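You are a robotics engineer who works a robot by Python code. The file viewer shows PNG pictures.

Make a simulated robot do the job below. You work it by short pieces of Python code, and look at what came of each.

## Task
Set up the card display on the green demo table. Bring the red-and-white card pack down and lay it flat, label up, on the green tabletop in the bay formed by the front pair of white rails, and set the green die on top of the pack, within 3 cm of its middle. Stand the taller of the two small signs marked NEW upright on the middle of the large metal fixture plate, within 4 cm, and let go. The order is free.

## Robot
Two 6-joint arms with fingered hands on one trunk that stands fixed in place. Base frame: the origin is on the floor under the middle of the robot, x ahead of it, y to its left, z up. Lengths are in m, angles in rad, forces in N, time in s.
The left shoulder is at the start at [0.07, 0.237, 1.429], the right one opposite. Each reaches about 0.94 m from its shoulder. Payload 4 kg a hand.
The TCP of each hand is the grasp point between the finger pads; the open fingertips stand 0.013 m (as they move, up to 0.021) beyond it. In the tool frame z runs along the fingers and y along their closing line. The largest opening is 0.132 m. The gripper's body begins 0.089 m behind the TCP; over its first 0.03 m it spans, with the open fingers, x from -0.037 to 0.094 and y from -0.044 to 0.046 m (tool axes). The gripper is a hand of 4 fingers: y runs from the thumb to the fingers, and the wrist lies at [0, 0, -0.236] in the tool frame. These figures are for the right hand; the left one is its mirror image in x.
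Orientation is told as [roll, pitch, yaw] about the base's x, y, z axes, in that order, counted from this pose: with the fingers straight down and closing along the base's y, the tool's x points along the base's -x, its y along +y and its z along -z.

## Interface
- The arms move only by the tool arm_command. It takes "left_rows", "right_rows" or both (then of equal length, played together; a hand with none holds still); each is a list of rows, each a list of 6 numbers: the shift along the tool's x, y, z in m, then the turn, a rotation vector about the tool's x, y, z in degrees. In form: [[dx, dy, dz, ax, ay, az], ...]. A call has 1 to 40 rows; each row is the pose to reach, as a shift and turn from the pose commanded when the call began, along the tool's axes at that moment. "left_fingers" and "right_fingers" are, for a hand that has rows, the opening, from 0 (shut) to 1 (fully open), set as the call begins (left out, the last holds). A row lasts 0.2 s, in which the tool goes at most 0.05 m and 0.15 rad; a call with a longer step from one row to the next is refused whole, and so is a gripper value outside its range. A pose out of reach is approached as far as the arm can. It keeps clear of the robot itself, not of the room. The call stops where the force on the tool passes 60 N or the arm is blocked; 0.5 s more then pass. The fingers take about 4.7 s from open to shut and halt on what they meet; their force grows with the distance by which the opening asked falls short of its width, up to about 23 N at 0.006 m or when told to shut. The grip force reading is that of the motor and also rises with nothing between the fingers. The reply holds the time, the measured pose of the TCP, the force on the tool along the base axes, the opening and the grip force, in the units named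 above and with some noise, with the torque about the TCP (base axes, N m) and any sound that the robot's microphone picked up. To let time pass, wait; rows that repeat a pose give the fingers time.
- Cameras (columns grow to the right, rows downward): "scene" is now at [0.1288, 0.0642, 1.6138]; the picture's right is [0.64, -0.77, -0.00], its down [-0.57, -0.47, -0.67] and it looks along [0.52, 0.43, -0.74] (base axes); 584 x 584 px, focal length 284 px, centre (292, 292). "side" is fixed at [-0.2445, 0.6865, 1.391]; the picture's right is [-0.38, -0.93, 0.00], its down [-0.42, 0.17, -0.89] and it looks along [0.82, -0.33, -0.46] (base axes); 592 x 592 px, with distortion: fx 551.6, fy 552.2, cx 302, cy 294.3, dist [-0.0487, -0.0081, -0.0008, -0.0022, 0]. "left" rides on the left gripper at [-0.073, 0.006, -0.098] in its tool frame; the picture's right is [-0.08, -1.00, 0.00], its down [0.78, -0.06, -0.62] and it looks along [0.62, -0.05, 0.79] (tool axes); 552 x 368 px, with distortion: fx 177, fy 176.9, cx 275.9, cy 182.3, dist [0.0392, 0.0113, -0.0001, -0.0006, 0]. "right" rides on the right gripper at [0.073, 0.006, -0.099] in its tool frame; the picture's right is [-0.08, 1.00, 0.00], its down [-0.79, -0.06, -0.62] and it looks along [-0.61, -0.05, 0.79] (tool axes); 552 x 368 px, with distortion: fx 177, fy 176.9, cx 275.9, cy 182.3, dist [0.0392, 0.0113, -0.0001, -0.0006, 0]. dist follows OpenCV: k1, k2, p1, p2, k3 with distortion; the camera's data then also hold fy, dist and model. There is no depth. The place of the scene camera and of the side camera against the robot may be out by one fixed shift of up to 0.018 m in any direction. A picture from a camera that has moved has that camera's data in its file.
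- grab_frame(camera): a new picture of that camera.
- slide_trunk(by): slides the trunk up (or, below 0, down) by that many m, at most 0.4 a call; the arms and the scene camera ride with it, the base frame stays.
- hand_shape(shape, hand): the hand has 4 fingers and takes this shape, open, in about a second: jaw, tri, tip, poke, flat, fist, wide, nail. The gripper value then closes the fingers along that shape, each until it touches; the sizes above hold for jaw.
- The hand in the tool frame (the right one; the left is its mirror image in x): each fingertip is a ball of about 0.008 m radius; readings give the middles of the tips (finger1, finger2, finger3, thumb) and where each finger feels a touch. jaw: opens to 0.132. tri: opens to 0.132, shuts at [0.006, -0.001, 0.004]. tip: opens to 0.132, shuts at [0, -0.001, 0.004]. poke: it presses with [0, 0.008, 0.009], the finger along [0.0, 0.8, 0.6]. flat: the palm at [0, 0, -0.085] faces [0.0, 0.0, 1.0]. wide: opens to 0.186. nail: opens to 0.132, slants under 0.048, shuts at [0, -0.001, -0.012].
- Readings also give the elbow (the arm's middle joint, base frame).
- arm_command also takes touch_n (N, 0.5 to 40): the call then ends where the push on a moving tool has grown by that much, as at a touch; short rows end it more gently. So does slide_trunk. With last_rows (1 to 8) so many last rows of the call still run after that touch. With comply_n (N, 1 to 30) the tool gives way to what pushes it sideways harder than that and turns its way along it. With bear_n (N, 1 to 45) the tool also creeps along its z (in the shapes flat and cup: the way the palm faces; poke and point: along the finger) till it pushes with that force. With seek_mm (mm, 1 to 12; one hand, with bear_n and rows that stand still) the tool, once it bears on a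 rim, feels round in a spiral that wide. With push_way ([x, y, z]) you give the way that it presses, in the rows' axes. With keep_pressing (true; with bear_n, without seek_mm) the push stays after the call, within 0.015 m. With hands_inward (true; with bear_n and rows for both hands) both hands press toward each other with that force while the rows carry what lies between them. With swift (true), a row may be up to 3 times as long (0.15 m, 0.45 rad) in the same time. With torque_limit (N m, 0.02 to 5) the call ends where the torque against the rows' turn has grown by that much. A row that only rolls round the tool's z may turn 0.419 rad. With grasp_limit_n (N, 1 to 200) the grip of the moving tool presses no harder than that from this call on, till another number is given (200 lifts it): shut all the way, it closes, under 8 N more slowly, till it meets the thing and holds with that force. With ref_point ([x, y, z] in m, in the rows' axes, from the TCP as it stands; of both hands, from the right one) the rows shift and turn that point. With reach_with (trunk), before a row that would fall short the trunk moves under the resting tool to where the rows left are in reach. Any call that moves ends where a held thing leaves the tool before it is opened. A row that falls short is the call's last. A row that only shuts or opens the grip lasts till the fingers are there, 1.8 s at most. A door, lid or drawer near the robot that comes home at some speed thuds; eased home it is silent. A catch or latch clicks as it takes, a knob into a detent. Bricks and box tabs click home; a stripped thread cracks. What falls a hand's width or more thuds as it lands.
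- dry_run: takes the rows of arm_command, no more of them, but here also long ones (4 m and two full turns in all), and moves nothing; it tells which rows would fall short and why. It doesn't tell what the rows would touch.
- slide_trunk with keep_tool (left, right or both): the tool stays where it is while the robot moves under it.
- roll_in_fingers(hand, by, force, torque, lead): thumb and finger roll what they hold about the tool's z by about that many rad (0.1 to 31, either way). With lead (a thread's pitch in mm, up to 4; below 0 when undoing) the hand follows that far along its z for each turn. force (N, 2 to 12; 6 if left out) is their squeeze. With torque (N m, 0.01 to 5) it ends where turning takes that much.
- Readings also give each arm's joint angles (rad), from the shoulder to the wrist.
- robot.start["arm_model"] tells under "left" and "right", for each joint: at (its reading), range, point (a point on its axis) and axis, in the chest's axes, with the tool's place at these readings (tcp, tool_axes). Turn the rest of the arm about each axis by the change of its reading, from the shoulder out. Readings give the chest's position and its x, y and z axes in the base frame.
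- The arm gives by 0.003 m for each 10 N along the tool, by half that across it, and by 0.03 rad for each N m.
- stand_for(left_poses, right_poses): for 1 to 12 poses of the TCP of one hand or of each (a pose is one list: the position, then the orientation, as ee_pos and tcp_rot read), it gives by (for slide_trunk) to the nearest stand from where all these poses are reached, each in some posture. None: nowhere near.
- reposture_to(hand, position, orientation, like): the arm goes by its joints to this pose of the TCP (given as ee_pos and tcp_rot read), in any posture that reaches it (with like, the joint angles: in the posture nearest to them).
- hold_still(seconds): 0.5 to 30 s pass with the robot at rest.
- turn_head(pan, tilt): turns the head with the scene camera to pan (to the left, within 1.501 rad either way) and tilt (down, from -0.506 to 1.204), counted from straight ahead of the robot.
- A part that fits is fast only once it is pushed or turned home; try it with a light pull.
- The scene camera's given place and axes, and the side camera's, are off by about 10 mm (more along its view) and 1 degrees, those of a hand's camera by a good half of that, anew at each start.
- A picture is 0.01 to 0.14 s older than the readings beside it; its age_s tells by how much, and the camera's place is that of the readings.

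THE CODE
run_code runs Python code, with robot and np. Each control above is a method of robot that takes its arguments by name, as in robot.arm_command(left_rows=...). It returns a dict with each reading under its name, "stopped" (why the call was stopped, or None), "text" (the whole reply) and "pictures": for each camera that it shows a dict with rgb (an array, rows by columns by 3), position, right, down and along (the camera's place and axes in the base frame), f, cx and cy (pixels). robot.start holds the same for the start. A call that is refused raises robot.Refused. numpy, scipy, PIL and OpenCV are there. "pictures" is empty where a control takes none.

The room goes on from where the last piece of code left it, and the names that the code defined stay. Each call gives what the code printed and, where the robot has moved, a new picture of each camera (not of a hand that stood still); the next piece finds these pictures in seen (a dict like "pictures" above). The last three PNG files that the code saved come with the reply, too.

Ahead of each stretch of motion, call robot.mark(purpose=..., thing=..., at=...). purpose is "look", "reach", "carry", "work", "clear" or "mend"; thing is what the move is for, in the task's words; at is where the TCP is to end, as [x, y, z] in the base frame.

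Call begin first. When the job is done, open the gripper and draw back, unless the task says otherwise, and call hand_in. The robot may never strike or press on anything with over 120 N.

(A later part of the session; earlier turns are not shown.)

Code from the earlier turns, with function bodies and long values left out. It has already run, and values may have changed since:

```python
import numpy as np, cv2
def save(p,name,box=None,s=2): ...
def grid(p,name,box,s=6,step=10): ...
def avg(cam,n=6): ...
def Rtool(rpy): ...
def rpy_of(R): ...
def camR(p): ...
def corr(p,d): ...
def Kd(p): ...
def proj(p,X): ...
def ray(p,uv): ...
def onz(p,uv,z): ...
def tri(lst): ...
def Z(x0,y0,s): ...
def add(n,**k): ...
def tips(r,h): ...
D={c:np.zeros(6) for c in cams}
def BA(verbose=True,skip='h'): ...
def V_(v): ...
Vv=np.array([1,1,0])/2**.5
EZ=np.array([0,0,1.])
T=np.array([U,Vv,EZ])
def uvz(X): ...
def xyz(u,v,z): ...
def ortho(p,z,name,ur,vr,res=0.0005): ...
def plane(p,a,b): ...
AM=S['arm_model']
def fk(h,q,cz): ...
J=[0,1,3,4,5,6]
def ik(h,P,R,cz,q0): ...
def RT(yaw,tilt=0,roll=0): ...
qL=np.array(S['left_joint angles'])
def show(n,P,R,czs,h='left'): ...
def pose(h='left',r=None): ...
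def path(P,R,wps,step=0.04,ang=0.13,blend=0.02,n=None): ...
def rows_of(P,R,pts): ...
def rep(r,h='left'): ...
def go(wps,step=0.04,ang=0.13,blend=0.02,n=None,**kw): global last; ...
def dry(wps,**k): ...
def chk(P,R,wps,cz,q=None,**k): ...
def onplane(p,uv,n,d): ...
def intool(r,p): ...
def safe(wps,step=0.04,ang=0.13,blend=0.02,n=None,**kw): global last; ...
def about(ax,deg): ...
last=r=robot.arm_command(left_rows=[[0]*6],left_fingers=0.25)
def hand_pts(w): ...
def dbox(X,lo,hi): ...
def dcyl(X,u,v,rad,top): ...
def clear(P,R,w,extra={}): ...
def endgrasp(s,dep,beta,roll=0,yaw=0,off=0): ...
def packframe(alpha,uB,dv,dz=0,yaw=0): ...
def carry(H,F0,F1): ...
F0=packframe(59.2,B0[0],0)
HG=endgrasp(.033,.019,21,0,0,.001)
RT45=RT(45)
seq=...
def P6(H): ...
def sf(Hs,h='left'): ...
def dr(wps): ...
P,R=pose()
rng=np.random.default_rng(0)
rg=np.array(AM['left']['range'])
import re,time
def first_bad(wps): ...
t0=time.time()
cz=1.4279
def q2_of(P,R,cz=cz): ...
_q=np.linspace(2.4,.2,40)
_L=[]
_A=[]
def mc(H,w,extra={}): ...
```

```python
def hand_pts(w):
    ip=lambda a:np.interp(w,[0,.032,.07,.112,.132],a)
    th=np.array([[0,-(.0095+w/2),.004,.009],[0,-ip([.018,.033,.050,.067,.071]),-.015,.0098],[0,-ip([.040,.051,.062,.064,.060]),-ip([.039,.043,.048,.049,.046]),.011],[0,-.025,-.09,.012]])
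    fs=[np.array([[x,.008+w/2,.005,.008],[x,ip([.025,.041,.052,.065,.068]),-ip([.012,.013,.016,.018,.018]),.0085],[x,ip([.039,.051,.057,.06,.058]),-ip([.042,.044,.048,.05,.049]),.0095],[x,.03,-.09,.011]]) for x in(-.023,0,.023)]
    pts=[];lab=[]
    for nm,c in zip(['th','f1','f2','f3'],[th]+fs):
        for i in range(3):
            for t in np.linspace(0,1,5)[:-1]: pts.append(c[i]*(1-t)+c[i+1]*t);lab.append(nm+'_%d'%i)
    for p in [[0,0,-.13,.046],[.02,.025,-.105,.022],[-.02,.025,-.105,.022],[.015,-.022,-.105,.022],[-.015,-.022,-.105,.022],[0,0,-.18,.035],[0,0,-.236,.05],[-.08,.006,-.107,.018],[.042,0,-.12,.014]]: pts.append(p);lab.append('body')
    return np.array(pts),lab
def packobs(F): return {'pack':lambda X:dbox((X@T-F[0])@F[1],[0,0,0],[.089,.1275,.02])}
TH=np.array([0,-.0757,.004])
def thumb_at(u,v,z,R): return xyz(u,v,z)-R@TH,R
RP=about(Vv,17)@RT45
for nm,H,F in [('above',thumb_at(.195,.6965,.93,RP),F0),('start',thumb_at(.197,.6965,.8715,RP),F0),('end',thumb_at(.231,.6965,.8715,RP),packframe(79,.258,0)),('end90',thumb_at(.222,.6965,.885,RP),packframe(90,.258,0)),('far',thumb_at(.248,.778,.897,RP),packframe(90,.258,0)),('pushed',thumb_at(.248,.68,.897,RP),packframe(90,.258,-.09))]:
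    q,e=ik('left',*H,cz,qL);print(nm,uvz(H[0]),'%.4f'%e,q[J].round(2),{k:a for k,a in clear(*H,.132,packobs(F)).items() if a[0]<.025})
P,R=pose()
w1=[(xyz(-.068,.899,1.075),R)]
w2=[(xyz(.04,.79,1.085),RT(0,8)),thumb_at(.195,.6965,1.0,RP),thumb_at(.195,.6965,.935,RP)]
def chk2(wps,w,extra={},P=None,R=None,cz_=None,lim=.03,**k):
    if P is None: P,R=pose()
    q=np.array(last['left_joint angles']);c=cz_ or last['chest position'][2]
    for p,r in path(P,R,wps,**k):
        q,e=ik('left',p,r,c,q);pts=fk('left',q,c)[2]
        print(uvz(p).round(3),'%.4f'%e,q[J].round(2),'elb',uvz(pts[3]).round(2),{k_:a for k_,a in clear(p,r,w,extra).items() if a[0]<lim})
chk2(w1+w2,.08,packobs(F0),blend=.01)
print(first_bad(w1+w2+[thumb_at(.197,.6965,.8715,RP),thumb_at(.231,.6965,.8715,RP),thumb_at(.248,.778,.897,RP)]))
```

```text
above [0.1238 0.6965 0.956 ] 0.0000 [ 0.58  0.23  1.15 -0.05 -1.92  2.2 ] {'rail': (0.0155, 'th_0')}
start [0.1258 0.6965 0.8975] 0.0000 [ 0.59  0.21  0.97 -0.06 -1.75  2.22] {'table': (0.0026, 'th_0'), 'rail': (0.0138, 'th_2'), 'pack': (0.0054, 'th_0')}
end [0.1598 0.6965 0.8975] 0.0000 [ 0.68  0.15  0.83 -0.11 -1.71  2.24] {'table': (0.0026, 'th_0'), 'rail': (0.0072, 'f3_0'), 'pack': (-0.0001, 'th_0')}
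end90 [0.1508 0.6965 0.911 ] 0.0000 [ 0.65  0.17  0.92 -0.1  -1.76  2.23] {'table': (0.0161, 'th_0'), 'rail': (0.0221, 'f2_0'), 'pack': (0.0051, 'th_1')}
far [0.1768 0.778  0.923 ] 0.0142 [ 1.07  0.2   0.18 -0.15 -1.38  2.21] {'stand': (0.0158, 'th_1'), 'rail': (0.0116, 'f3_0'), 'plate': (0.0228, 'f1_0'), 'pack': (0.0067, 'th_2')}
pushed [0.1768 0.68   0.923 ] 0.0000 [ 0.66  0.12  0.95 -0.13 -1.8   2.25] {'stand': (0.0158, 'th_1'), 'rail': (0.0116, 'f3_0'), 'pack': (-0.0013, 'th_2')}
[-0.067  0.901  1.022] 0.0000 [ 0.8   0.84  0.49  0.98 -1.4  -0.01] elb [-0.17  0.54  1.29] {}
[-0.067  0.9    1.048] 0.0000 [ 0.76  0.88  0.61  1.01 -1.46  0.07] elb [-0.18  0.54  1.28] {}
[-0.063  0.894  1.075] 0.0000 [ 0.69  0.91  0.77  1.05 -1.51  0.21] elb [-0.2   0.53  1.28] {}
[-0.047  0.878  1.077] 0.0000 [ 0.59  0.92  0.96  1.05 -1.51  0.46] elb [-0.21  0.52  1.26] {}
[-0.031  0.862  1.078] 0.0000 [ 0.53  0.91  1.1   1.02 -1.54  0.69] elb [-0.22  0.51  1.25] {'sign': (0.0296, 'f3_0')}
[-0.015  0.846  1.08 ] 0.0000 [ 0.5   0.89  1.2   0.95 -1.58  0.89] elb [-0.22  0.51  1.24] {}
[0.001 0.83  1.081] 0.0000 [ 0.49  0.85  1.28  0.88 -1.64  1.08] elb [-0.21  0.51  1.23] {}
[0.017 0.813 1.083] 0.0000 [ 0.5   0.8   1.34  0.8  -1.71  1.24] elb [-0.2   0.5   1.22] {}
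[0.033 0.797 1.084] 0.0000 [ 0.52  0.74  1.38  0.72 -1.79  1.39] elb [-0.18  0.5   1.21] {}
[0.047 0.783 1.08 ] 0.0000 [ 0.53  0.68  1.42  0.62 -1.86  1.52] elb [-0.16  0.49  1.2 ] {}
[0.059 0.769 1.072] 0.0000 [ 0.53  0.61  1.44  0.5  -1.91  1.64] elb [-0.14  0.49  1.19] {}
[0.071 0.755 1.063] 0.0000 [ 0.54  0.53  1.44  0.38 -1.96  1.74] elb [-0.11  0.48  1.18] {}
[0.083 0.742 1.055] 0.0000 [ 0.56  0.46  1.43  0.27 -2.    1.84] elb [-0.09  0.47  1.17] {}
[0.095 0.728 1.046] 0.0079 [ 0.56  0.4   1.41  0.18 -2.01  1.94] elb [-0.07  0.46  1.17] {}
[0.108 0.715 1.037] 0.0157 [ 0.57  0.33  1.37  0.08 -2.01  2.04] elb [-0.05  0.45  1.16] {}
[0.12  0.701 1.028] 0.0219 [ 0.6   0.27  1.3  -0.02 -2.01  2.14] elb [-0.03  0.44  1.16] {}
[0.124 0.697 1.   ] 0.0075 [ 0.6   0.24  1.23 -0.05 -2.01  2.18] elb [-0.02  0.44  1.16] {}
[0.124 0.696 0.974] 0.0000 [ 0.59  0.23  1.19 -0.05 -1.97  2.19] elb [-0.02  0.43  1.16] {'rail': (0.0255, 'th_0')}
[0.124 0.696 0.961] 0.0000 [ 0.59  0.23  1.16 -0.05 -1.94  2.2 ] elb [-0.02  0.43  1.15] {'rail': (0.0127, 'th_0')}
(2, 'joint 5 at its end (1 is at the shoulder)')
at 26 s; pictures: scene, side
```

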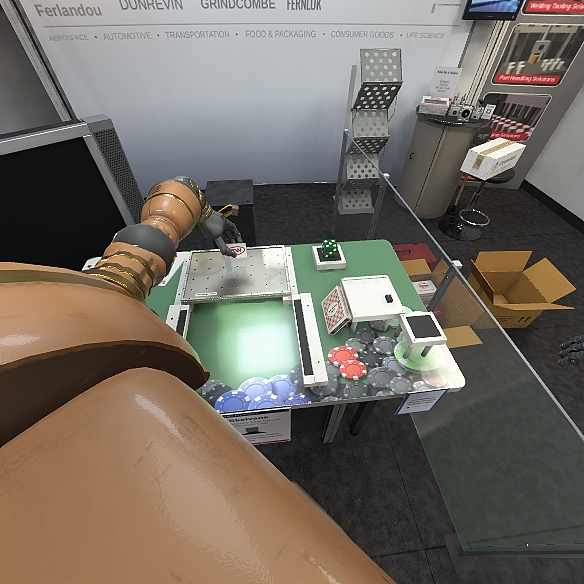

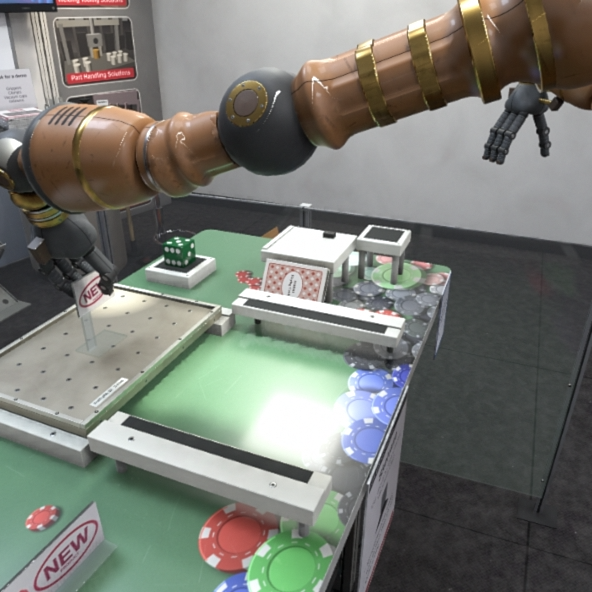

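```python
RP=about(Vv,18)@RT(45,5)
P,R=pose()
w1=[(xyz(-.072,.899,1.08),R)]
HA=thumb_at(.197,.6965,.925,RP)
w2=[(xyz(.03,.80,1.075),RT(-5,14)),thumb_at(.19,.6965,.985,about(Vv,10)@RT(42,6)),HA]
chk2(w2,.13,packobs(F0),P=w1[0][0],R=R,blend=.01)
fb=first_bad(w1+w2+[thumb_at(.197,.6965,.8715,RP),thumb_at(.231,.6965,.8715,RP)]);print(fb)
if fb[0] is None:
    robot.mark(purpose='clear',thing='taller NEW sign',at=w1[0][0].tolist())
    r=safe(w1,step=.03)
    robot.mark(purpose='mend',thing='red-and-white card pack',at=thumb_at(.231,.6965,.8715,RP)[0].tolist())
    r=safe(w2,blend=.01,left_fingers=1.0)
    print(uvz(tips(r,'left')))
    A9={c:avg(c,4) for c in ['scene','side','left']};r9=r
    grid(A9['left'],'a.png',(200,0,552,300),s=4)
```

```text
[-0.066  0.893  1.08 ] 0.0000 [ 0.68  0.92  0.79  1.07 -1.51  0.22] elb [-0.21  0.53  1.28] {}
[-0.055  0.882  1.079] 0.0000 [ 0.59  0.93  0.93  1.09 -1.5   0.4 ] elb [-0.22  0.52  1.27] {}
[-0.037  0.865  1.078] 0.0000 [ 0.51  0.93  1.09  1.07 -1.5   0.64] elb [-0.23  0.51  1.26] {}
[-0.02   0.848  1.077] 0.0000 [ 0.46  0.92  1.21  1.02 -1.51  0.86] elb [-0.23  0.51  1.25] {'sign': (0.0291, 'f3_0')}
[-0.002  0.831  1.077] 0.0000 [ 0.43  0.89  1.3   0.96 -1.55  1.06] elb [-0.23  0.5   1.24] {'sign': (0.0292, 'f3_0')}
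[0.015 0.814 1.076] 0.0000 [ 0.43  0.84  1.38  0.88 -1.61  1.25] elb [-0.22  0.5   1.22] {}
[0.032 0.798 1.073] 0.0000 [ 0.43  0.79  1.44  0.79 -1.67  1.41] elb [-0.2   0.49  1.21] {}
[0.045 0.783 1.063] 0.0000 [ 0.43  0.72  1.48  0.68 -1.72  1.55] elb [-0.19  0.48  1.2 ] {}
[0.057 0.768 1.052] 0.0000 [ 0.43  0.65  1.51  0.57 -1.77  1.68] elb [-0.17  0.47  1.18] {}
[0.07  0.754 1.041] 0.0000 [ 0.44  0.57  1.52  0.45 -1.82  1.79] elb [-0.15  0.46  1.17] {}
[0.082 0.739 1.031] 0.0000 [ 0.45  0.5   1.51  0.34 -1.87  1.9 ] elb [-0.12  0.45  1.16] {}
[0.095 0.725 1.02 ] 0.0000 [ 0.46  0.42  1.5   0.24 -1.91  2.  ] elb [-0.1   0.44  1.15] {}
[0.108 0.71  1.009] 0.0000 [ 0.48  0.35  1.47  0.14 -1.94  2.1 ] elb [-0.08  0.43  1.14] {}
[0.119 0.699 0.99 ] 0.0000 [ 0.5   0.28  1.39  0.02 -1.95  2.17] elb [-0.05  0.42  1.14] {}
[0.124 0.697 0.965] 0.0000 [ 0.52  0.22  1.27 -0.09 -1.91  2.18] elb [-0.03  0.42  1.14] {'rail': (0.0205, 'th_0')}
[0.126 0.696 0.952] 0.0000 [ 0.54  0.2   1.21 -0.14 -1.88  2.19] elb [-0.02  0.41  1.14] {'rail': (0.0153, 'th_0')}
(None, '')
stopped None t 28.0 uvz [-0.072   0.8976  1.0789] rpy [  5.6 -24.6 -47.3] F [0.5, 0.4, 0.5] w 0.0314 g 0.0 chest 1.4279 q [0.726, 0.918, 0.0, 0.717, 1.054, -1.517, 0.129]
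stopped None t 31.6 uvz [0.1257 0.6951 0.9528] rpy [17.9 -5.  43.3] F [0.6, -0.2, -0.2] w 0.1311 g 0.1 chest 1.4279 q [0.538, 0.199, 0.0, 1.216, -0.136, -1.885, 2.192]
[[0.0551 0.7184 0.9727]
 [0.0535 0.6958 0.9702]
 [0.054  0.6733 0.9691]
 [0.1965 0.6956 0.9267]]
at 32 s; pictures: scene, left, side, a.png
```

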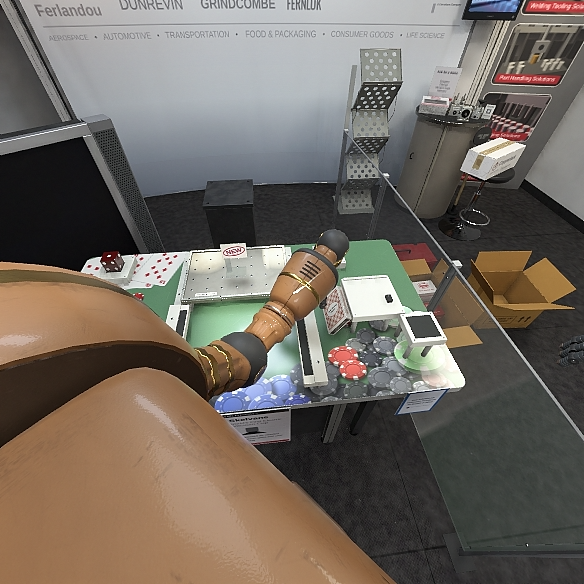

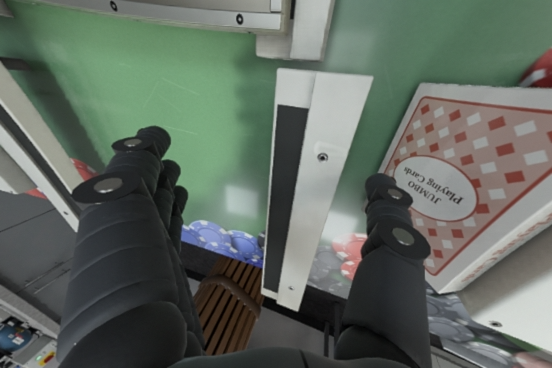

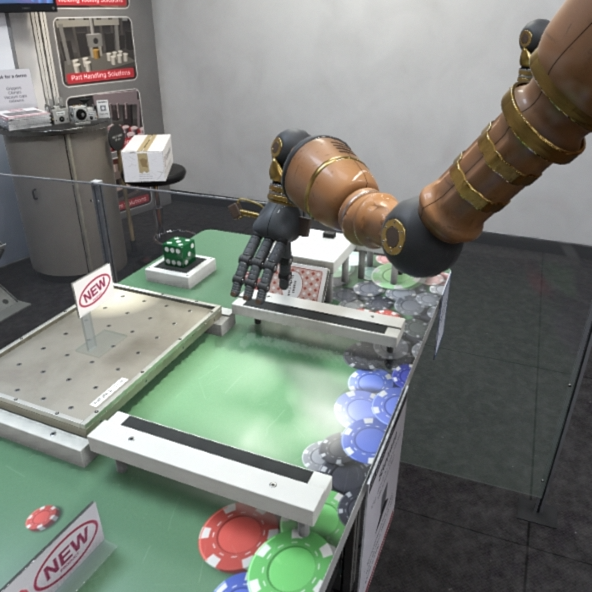

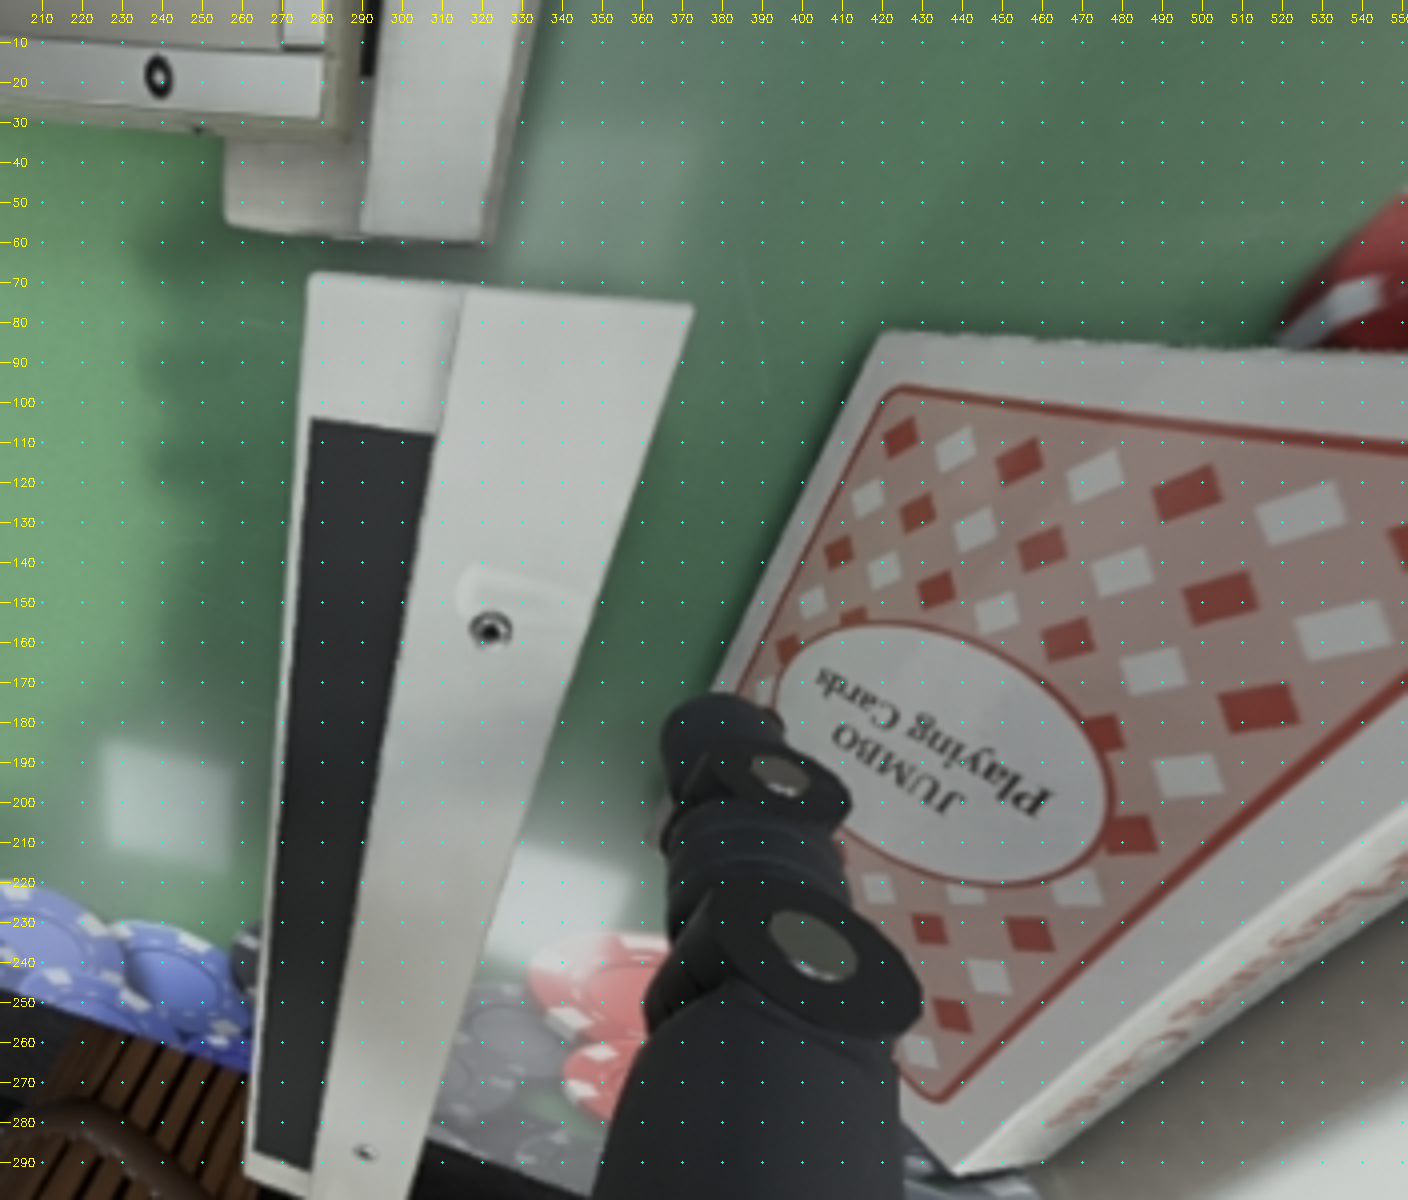

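```python
l9=Z(200,0,4);lf=corr(A9['left'],D['left'])
print(uvz(onz(lf,l9(882,331),.8712)),uvz(onz(lf,l9(696,305),.9205)),uvz(onz(lf,l9(491,631),.921)))
HS=thumb_at(.1965,.6968,.8715,RP);HE=thumb_at(.231,.6968,.8715,RP)
robot.mark(purpose='mend',thing='red-and-white card pack',at=HE[0].tolist())
r=safe([HS],step=.015);print(uvz(tips(r,'left'))[3])
if r['stopped'] is None and np.linalg.norm(r['left_contact_force'])<3:
    r=safe([HE],step=.004,touch_n=8);print(uvz(tips(r,'left'))[3])
A10={c:avg(c,4) for c in ['scene','side','left']};r10=r
grid(A10['left'],'a.png',(250,40,552,368),s=4)
grid(A10['scene'],'b.png',(285,250,385,350),s=11)
```

```text
[0.2123 0.7607 0.8712] [0.1733 0.7633 0.9205] [0.1565 0.7085 0.921 ]
stopped None t 33.1 uvz [0.1268 0.6966 0.8986] rpy [17.9 -5.  43.3] F [0.1, -0.4, -0.1] w 0.1311 g 0.0 chest 1.4279 q [0.534, 0.183, 0.0, 1.066, -0.143, -1.733, 2.222]
[0.1976 0.6972 0.8725]
stopped None t 35.7 uvz [0.1589 0.6971 0.8983] rpy [18.  -4.7 43.7] F [-0.2, 0.7, -0.2] w 0.131 g 0.0 chest 1.4279 q [0.621, 0.134, 0.0, 0.934, -0.185, -1.695, 2.248]
left_touch [None, None, None, [-0.0004, -0.0828, -0.0183]]
[0.2296 0.698  0.872 ]
at 36 s; pictures: scene, left, side, a.png, b.png
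```

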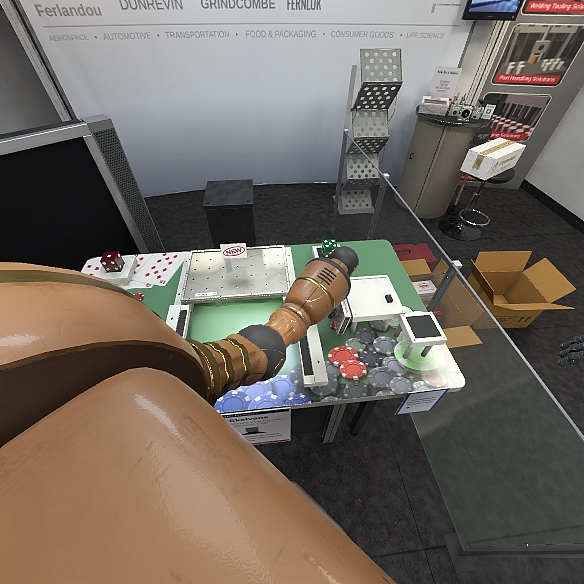

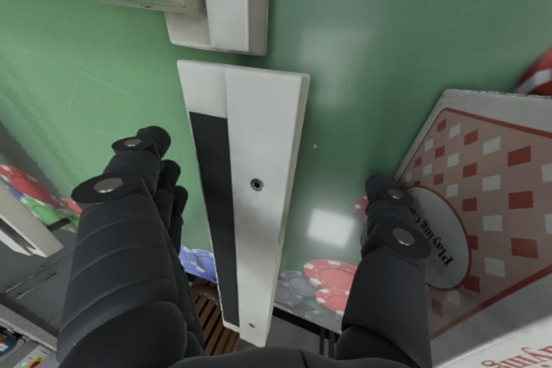

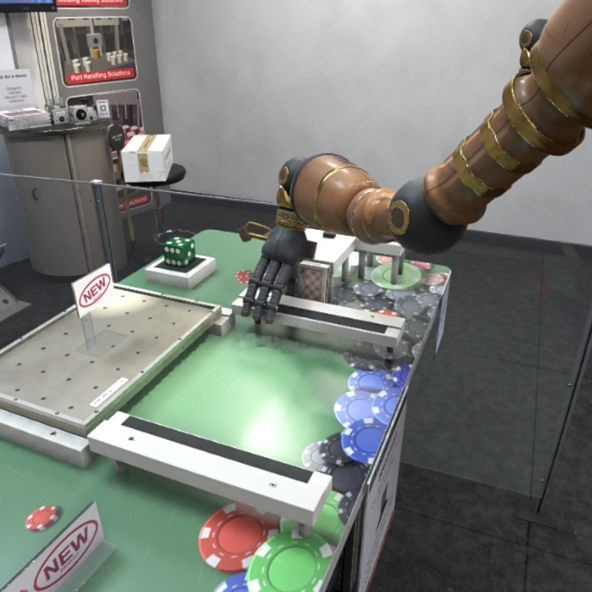

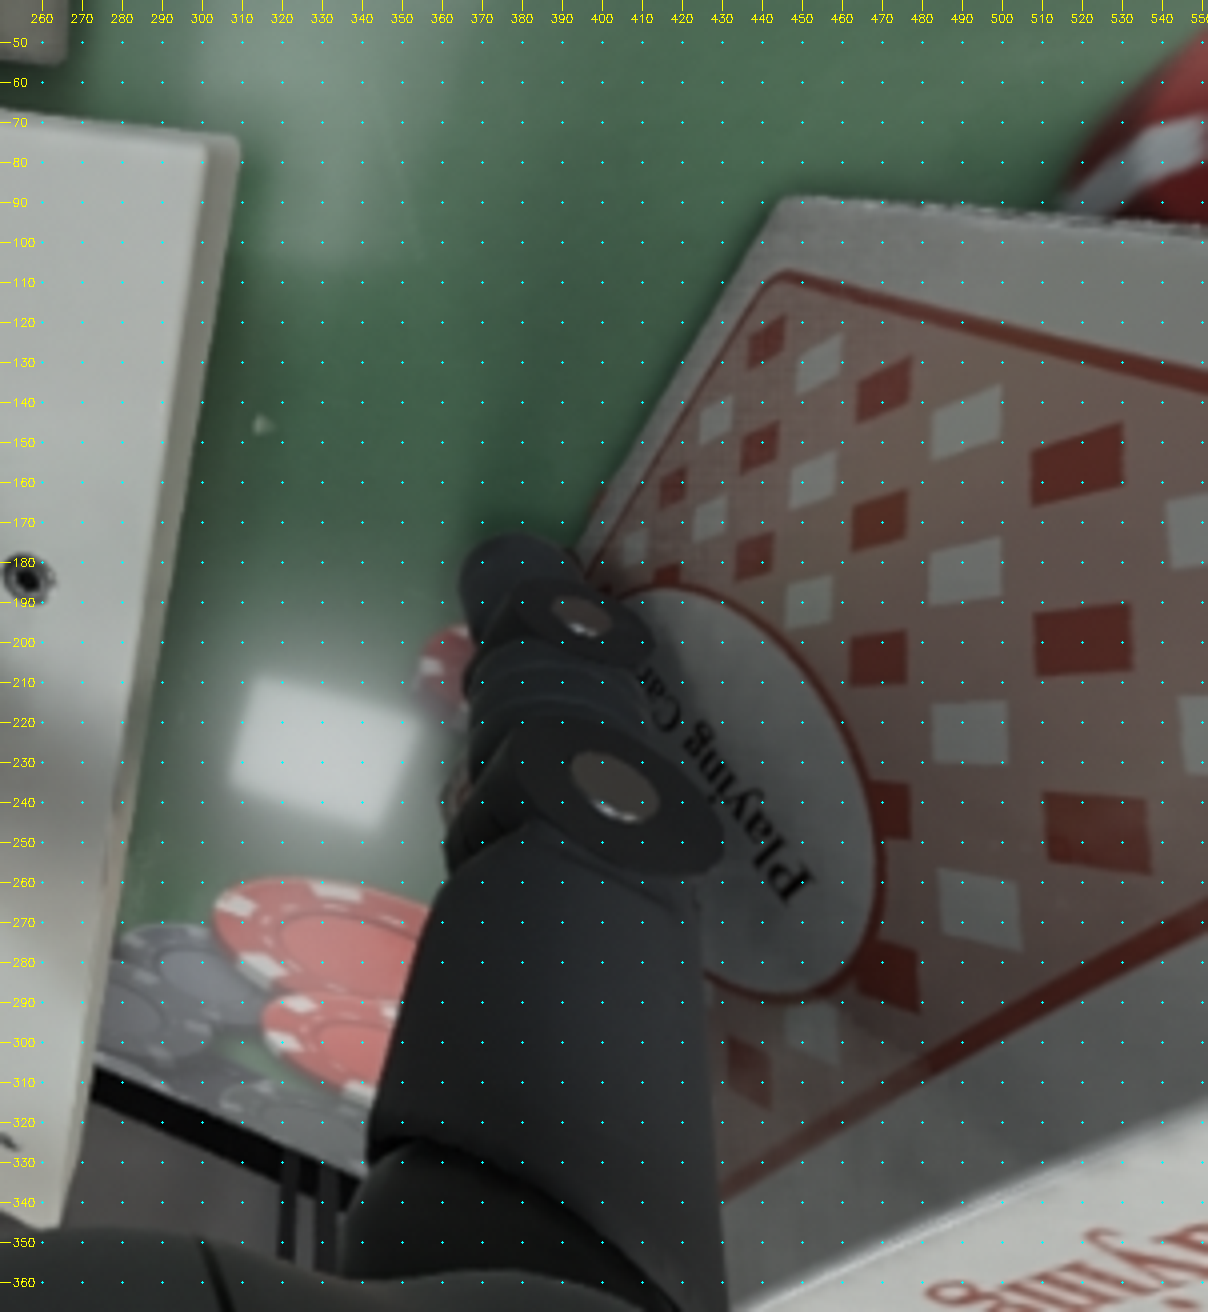

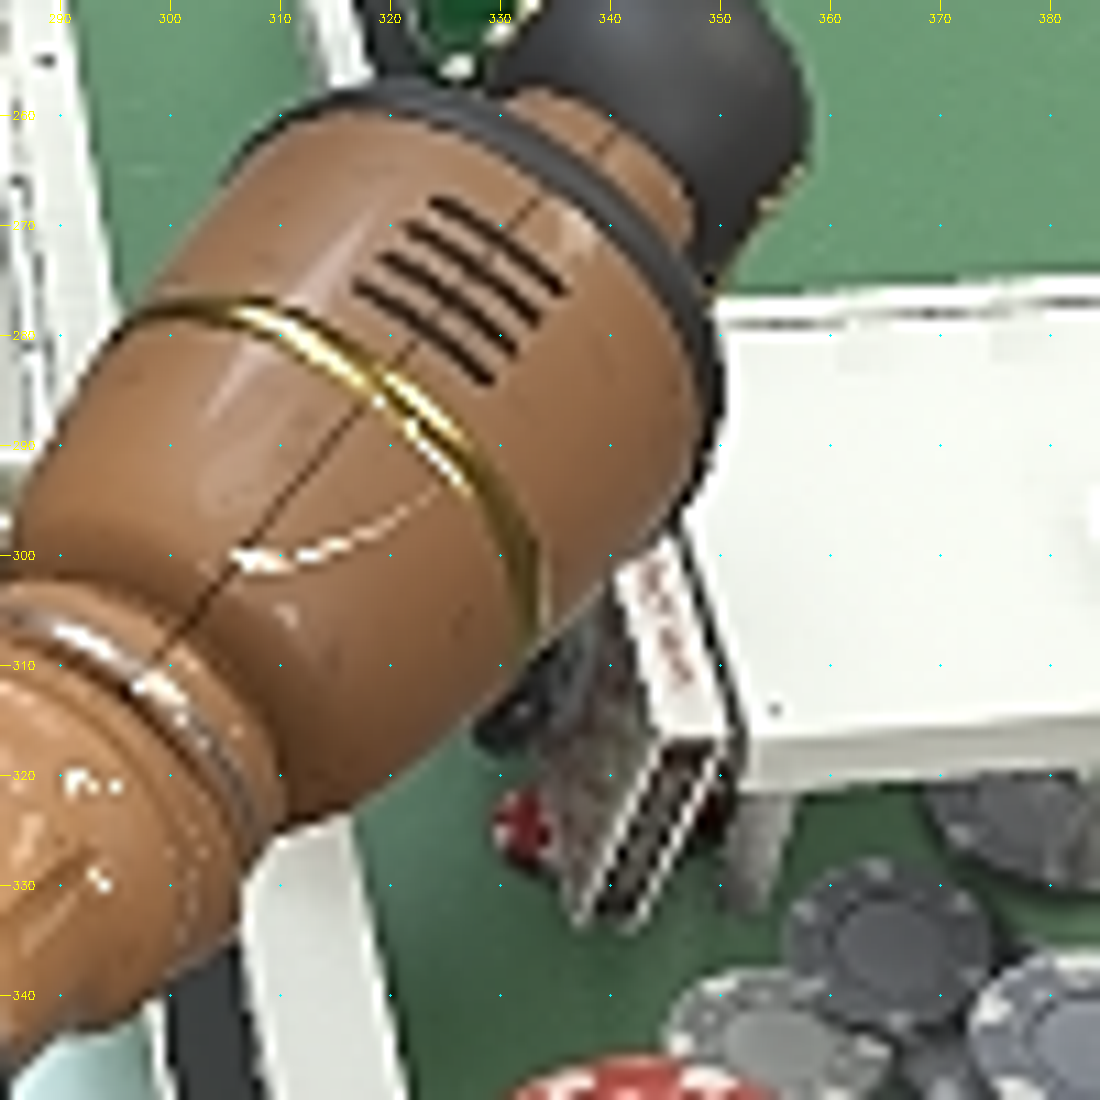

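```python
l10=Z(250,40,4);c10=Z(285,250,11);lf=corr(A10['left'],D['left']);sc=corr(A10['scene'],D['scene'])
print('far bottom front',uvz(onz(lf,l10(783,197),.8608)),uvz(onz(lf,l10(578,540),.8608)))
print('top front edge',uvz(onz(lf,l10(745,1305),.949)),uvz(onz(lf,l10(1205,1100),.949)))
print('near bottom',uvz(onz(sc,c10(572,930),.8605)),uvz(onz(sc,c10(635,930),.860)),'near top',uvz(onz(sc,c10(660,737),.949)),uvz(onz(sc,c10(730,735),.949)))
grid(A10['side'],'c.png',(270,230,360,320),s=12)
# lay-down options: heading = direction the fingers point (deg from base x); gamma = pitch below horizontal; fingers (tool y) underneath
def layR(head,gam): return about(EZ,head+45)@about(Vv,-(90-gam))@RT45
for c in (1.428,1.35,1.25):
  for head in (-45,-20,0,20,45):
    Rr=layR(head,30);p=xyz(-.05,.63,.905)-.02*Rr[:,2]*[1,1,0]
    q,e=ik('left',p,Rr,c,np.array([-.4,.8,0,1.5,2.0,-.8,1.8]));pts=fk('left',q,c)[2]
    print(c,head,'%.4f'%e,q[J].round(2),'elb',uvz(pts[3]).round(2),'wr',uvz(pts[5]).round(2),{k:a for k,a in clear(p,Rr,.02).items() if a[0]<.03})
```

```text
far bottom front [0.2431 0.7598 0.8608] [0.2416 0.7042 0.8608]
top front edge [0.2558 0.6569 0.949 ] [0.2564 0.7106 0.949 ]
near bottom [0.2398 0.6336 0.8605] [0.2577 0.6321 0.86  ] near top [0.2519 0.6324 0.949 ] [0.2703 0.6312 0.949 ]
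1.428 -45 0.0000 [-0.48  0.97  1.28  2.49 -0.9   1.15] elb [-0.37  0.38  1.23] wr [-0.27  0.63  1.02] {'table': (0.0125, 'f1_1'), 'railL': (0.0115, 'body')}
1.428 -20 0.0144 [-0.7   0.98  1.56  2.86 -0.35  1.05] elb [-0.4   0.35  1.25] wr [-0.24  0.55  1.02] {'table': (0.0125, 'f1_1'), 'railL': (0.0187, 'body')}
1.428 0 0.0000 [-0.8   0.89  1.79  1.77  0.21  2.23] elb [-0.41  0.31  1.25] wr [-0.21  0.47  1.02] {'table': (0.0125, 'f1_1'), 'railL': (0.022, 'body')}
1.428 20 0.0000 [-0.71  0.65  1.9   2.4   0.51  1.54] elb [-0.39  0.26  1.19] wr [-0.14  0.43  1.02] {'table': (0.0125, 'f1_1')}
1.428 45 0.0000 [-0.53  0.33  1.92  2.37  0.89  1.4 ] elb [-0.3   0.2   1.12] wr [-0.05  0.41  1.02] {'table': (0.0125, 'f1_1')}
1.35 -45 0.0136 [-0.7   1.26  1.45  2.86 -0.82  1.05] elb [-0.39  0.43  1.25] wr [-0.27  0.65  1.01] {'table': (0.0125, 'f1_1'), 'railL': (0.0115, 'body')}
1.35 -20 0.0613 [-0.72  1.18  1.63  2.86 -0.36  1.23] elb [-0.4   0.4   1.23] wr [-0.23  0.59  1.  ] {'table': (0.0125, 'f1_1'), 'railL': (0.0187, 'body')}
1.35 0 0.0064 [-1.15  1.45  2.01  2.02  0.72  2.44] elb [-0.39  0.45  1.3 ] wr [-0.2   0.47  1.02] {'table': (0.0125, 'f1_1'), 'railL': (0.022, 'body')}
1.35 20 0.0000 [-0.88  1.    2.14  2.5   0.77  1.74] elb [-0.42  0.34  1.2 ] wr [-0.14  0.43  1.02] {'table': (0.0125, 'f1_1')}
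1.35 45 0.0000 [-0.58  0.47  2.16  2.53  1.09  1.32] elb [-0.34  0.23  1.07] wr [-0.05  0.41  1.02] {'table': (0.0125, 'f1_1')}
1.25 -45 0.0641 [-0.59  1.39  1.37  2.86 -1.09  1.2 ] elb [-0.37  0.46  1.18] wr [-0.26  0.71  0.98] {'table': (0.0125, 'f1_1'), 'railL': (0.0115, 'body')}
1.25 -20 0.1198 [-0.61  1.33  1.48  2.86 -0.77  1.38] elb [-0.38  0.45  1.16] wr [-0.23  0.68  0.96] {'table': (0.0125, 'f1_1'), 'railL': (0.0187, 'body')}
1.25 0 0.0673 [-1.15  1.52  2.22  2.21  1.08  2.22] elb [-0.37  0.47  1.21] wr [-0.16  0.43  0.95] {'table': (0.0125, 'f1_1'), 'railL': (0.022, 'body')}
1.25 20 0.0297 [-1.07  1.57  2.38  2.61  1.31  2.13] elb [-0.36  0.48  1.22] wr [-0.11  0.41  1.  ] {'table': (0.0125, 'f1_1')}
1.25 45 0.0000 [-0.6   0.8   2.43  2.75  1.42  1.41] elb [-0.38  0.32  1.03] wr [-0.05  0.41  1.02] {'table': (0.0125, 'f1_1')}
at 36 s; pictures: c.png
```

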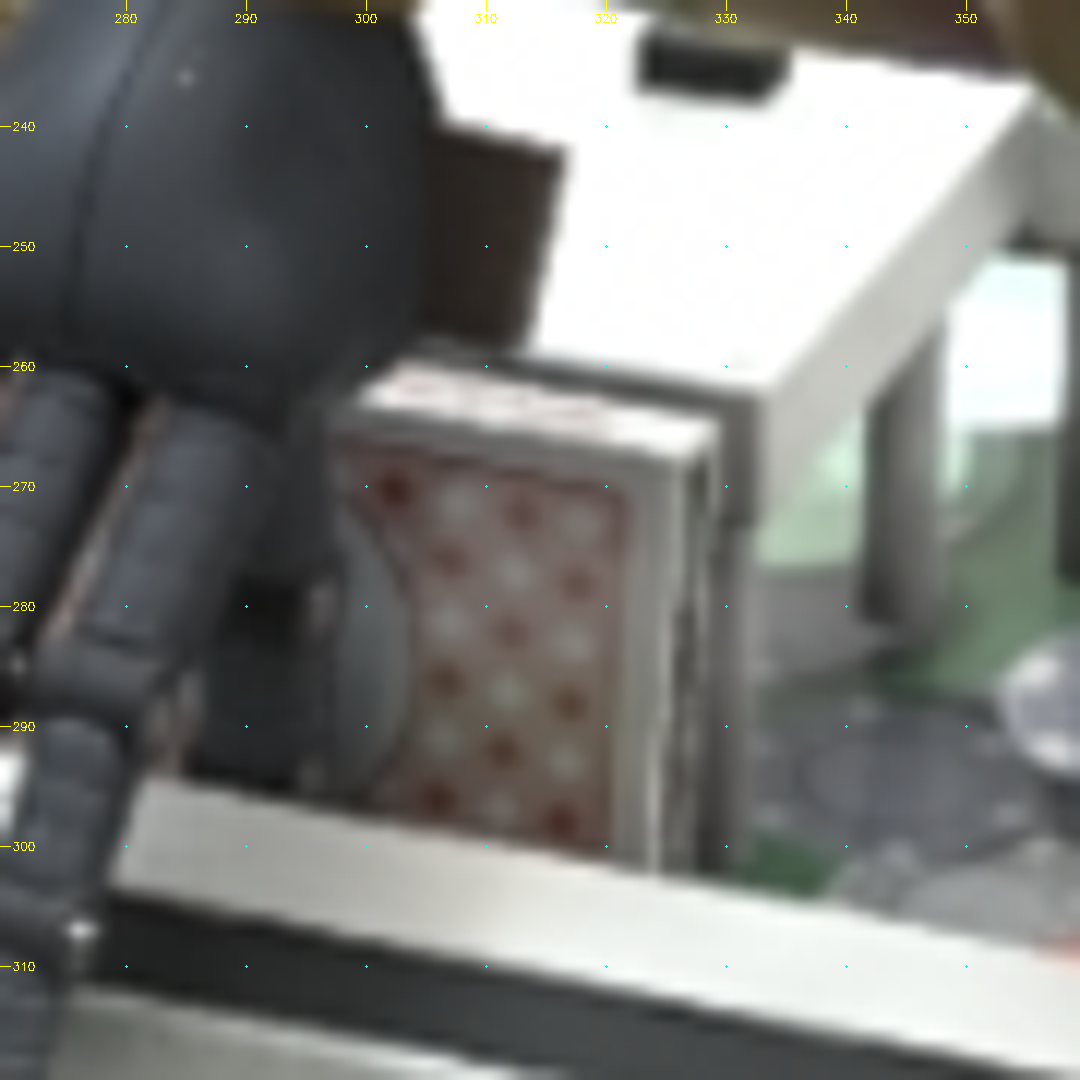

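```python
RQ=about(Vv,11)@RT(45,5)
FU=packframe(90,.2595,0,0,-1.2)
wa=[thumb_at(.2185,.699,.874,RP)]
wb=[thumb_at(.219,.768,.912,about(Vv,13)@RT(45,5)),thumb_at(.226,.783,.917,RQ),thumb_at(.2545,.783,.918,RQ)]
wc=[thumb_at(.2535,.68,.918,RQ)]
chk2(wb,.132,packobs(FU),P=wa[0][0],R=RP,step=.015,blend=.003,lim=.02)
fb=first_bad(wa+wb+wc);print(fb)
if fb[0] is None:
    robot.mark(purpose='mend',thing='red-and-white card pack',at=wc[0][0].tolist())
    r=safe(wa,step=.003)
    p=robot.grab_frame(camera='scene')['pictures']['scene'];grid(p,'c.png',(285,250,385,350),s=8)
    if r.get('left_touch') is None:
        r=safe(wb,step=.015,blend=.003);print(uvz(tips(r,'left'))[3])
    A11={c:avg(c,4) for c in ['scene','side','left']};r11=r
    grid(A11['left'],'a.png',(250,100,500,368),s=5)
    grid(A11['scene'],'b.png',(285,250,385,350),s=11)
```

```text
[0.148 0.703 0.903] 0.0000 [ 0.6   0.16  0.97 -0.17 -1.71  2.23] elb [0.   0.42 1.15] {'table': (0.0073, 'th_0'), 'pack': (0.0111, 'th_2')}
[0.147 0.711 0.907] 0.0000 [ 0.62  0.17  0.95 -0.15 -1.7   2.23] elb [0.   0.42 1.16] {'table': (0.0118, 'th_0'), 'pack': (0.0116, 'th_1')}
[0.147 0.723 0.912] 0.0000 [ 0.65  0.19  0.92 -0.13 -1.68  2.21] elb [0.   0.43 1.17] {'table': (0.0185, 'th_0'), 'pack': (0.012, 'th_1')}
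[0.147 0.735 0.918] 0.0000 [ 0.68  0.2   0.89 -0.11 -1.67  2.2 ] elb [0.   0.44 1.17] {'pack': (0.0125, 'th_1')}
[0.147 0.747 0.924] 0.0000 [ 0.71  0.22  0.85 -0.09 -1.65  2.19] elb [0.01 0.45 1.18] {'pack': (0.013, 'th_1')}
[0.146 0.76  0.929] 0.0000 [ 0.74  0.23  0.8  -0.07 -1.63  2.18] elb [0.01 0.46 1.19] {'pack': (0.0135, 'th_1')}
[0.148 0.772 0.934] 0.0000 [ 0.78  0.25  0.74 -0.05 -1.59  2.17] elb [0.01 0.47 1.2 ] {'pack': (0.014, 'th_1')}
[0.154 0.782 0.935] 0.0000 [ 0.83  0.25  0.66 -0.04 -1.55  2.16] elb [0.02 0.48 1.22] {'pack': (0.0154, 'th_1')}
[0.168 0.783 0.936] 0.0000 [ 0.88  0.23  0.58 -0.06 -1.51  2.17] elb [0.03 0.48 1.23] {'rail': (0.0196, 'f3_0'), 'pack': (0.0099, 'th_1')}
[0.177 0.783 0.936] 0.0000 [ 0.92  0.22  0.52 -0.08 -1.48  2.18] elb [0.04 0.48 1.24] {'stand': (0.0156, 'th_0'), 'rail': (0.0157, 'f3_0'), 'pack': (0.0095, 'th_1')}
[0.181 0.783 0.936] 0.0000 [ 0.94  0.21  0.48 -0.08 -1.47  2.18] elb [0.04 0.48 1.25] {'stand': (0.0112, 'th_0'), 'rail': (0.0148, 'f3_0'), 'pack': (0.0096, 'th_1')}
(None, '')
stopped None t 37.3 uvz [0.1463 0.6993 0.9006] rpy [18.  -4.7 43.7] F [-0.6, -0.1, -0.7] w 0.1314 g 0.1 chest 1.4279 q [0.595, 0.154, 0.0, 0.981, -0.169, -1.716, 2.236]
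stopped None t 39.9 uvz [0.1824 0.7828 0.937 ] rpy [11.5 -4.7 43.9] F [0.2, 0.0, -0.1] w 0.1313 g 0.1 chest 1.4279 q [0.949, 0.209, 0.0, 0.463, -0.089, -1.468, 2.18]
[0.2552 0.7841 0.918 ]
at 40 s; pictures: scene, left, side, c.png, a.png, b.png
```

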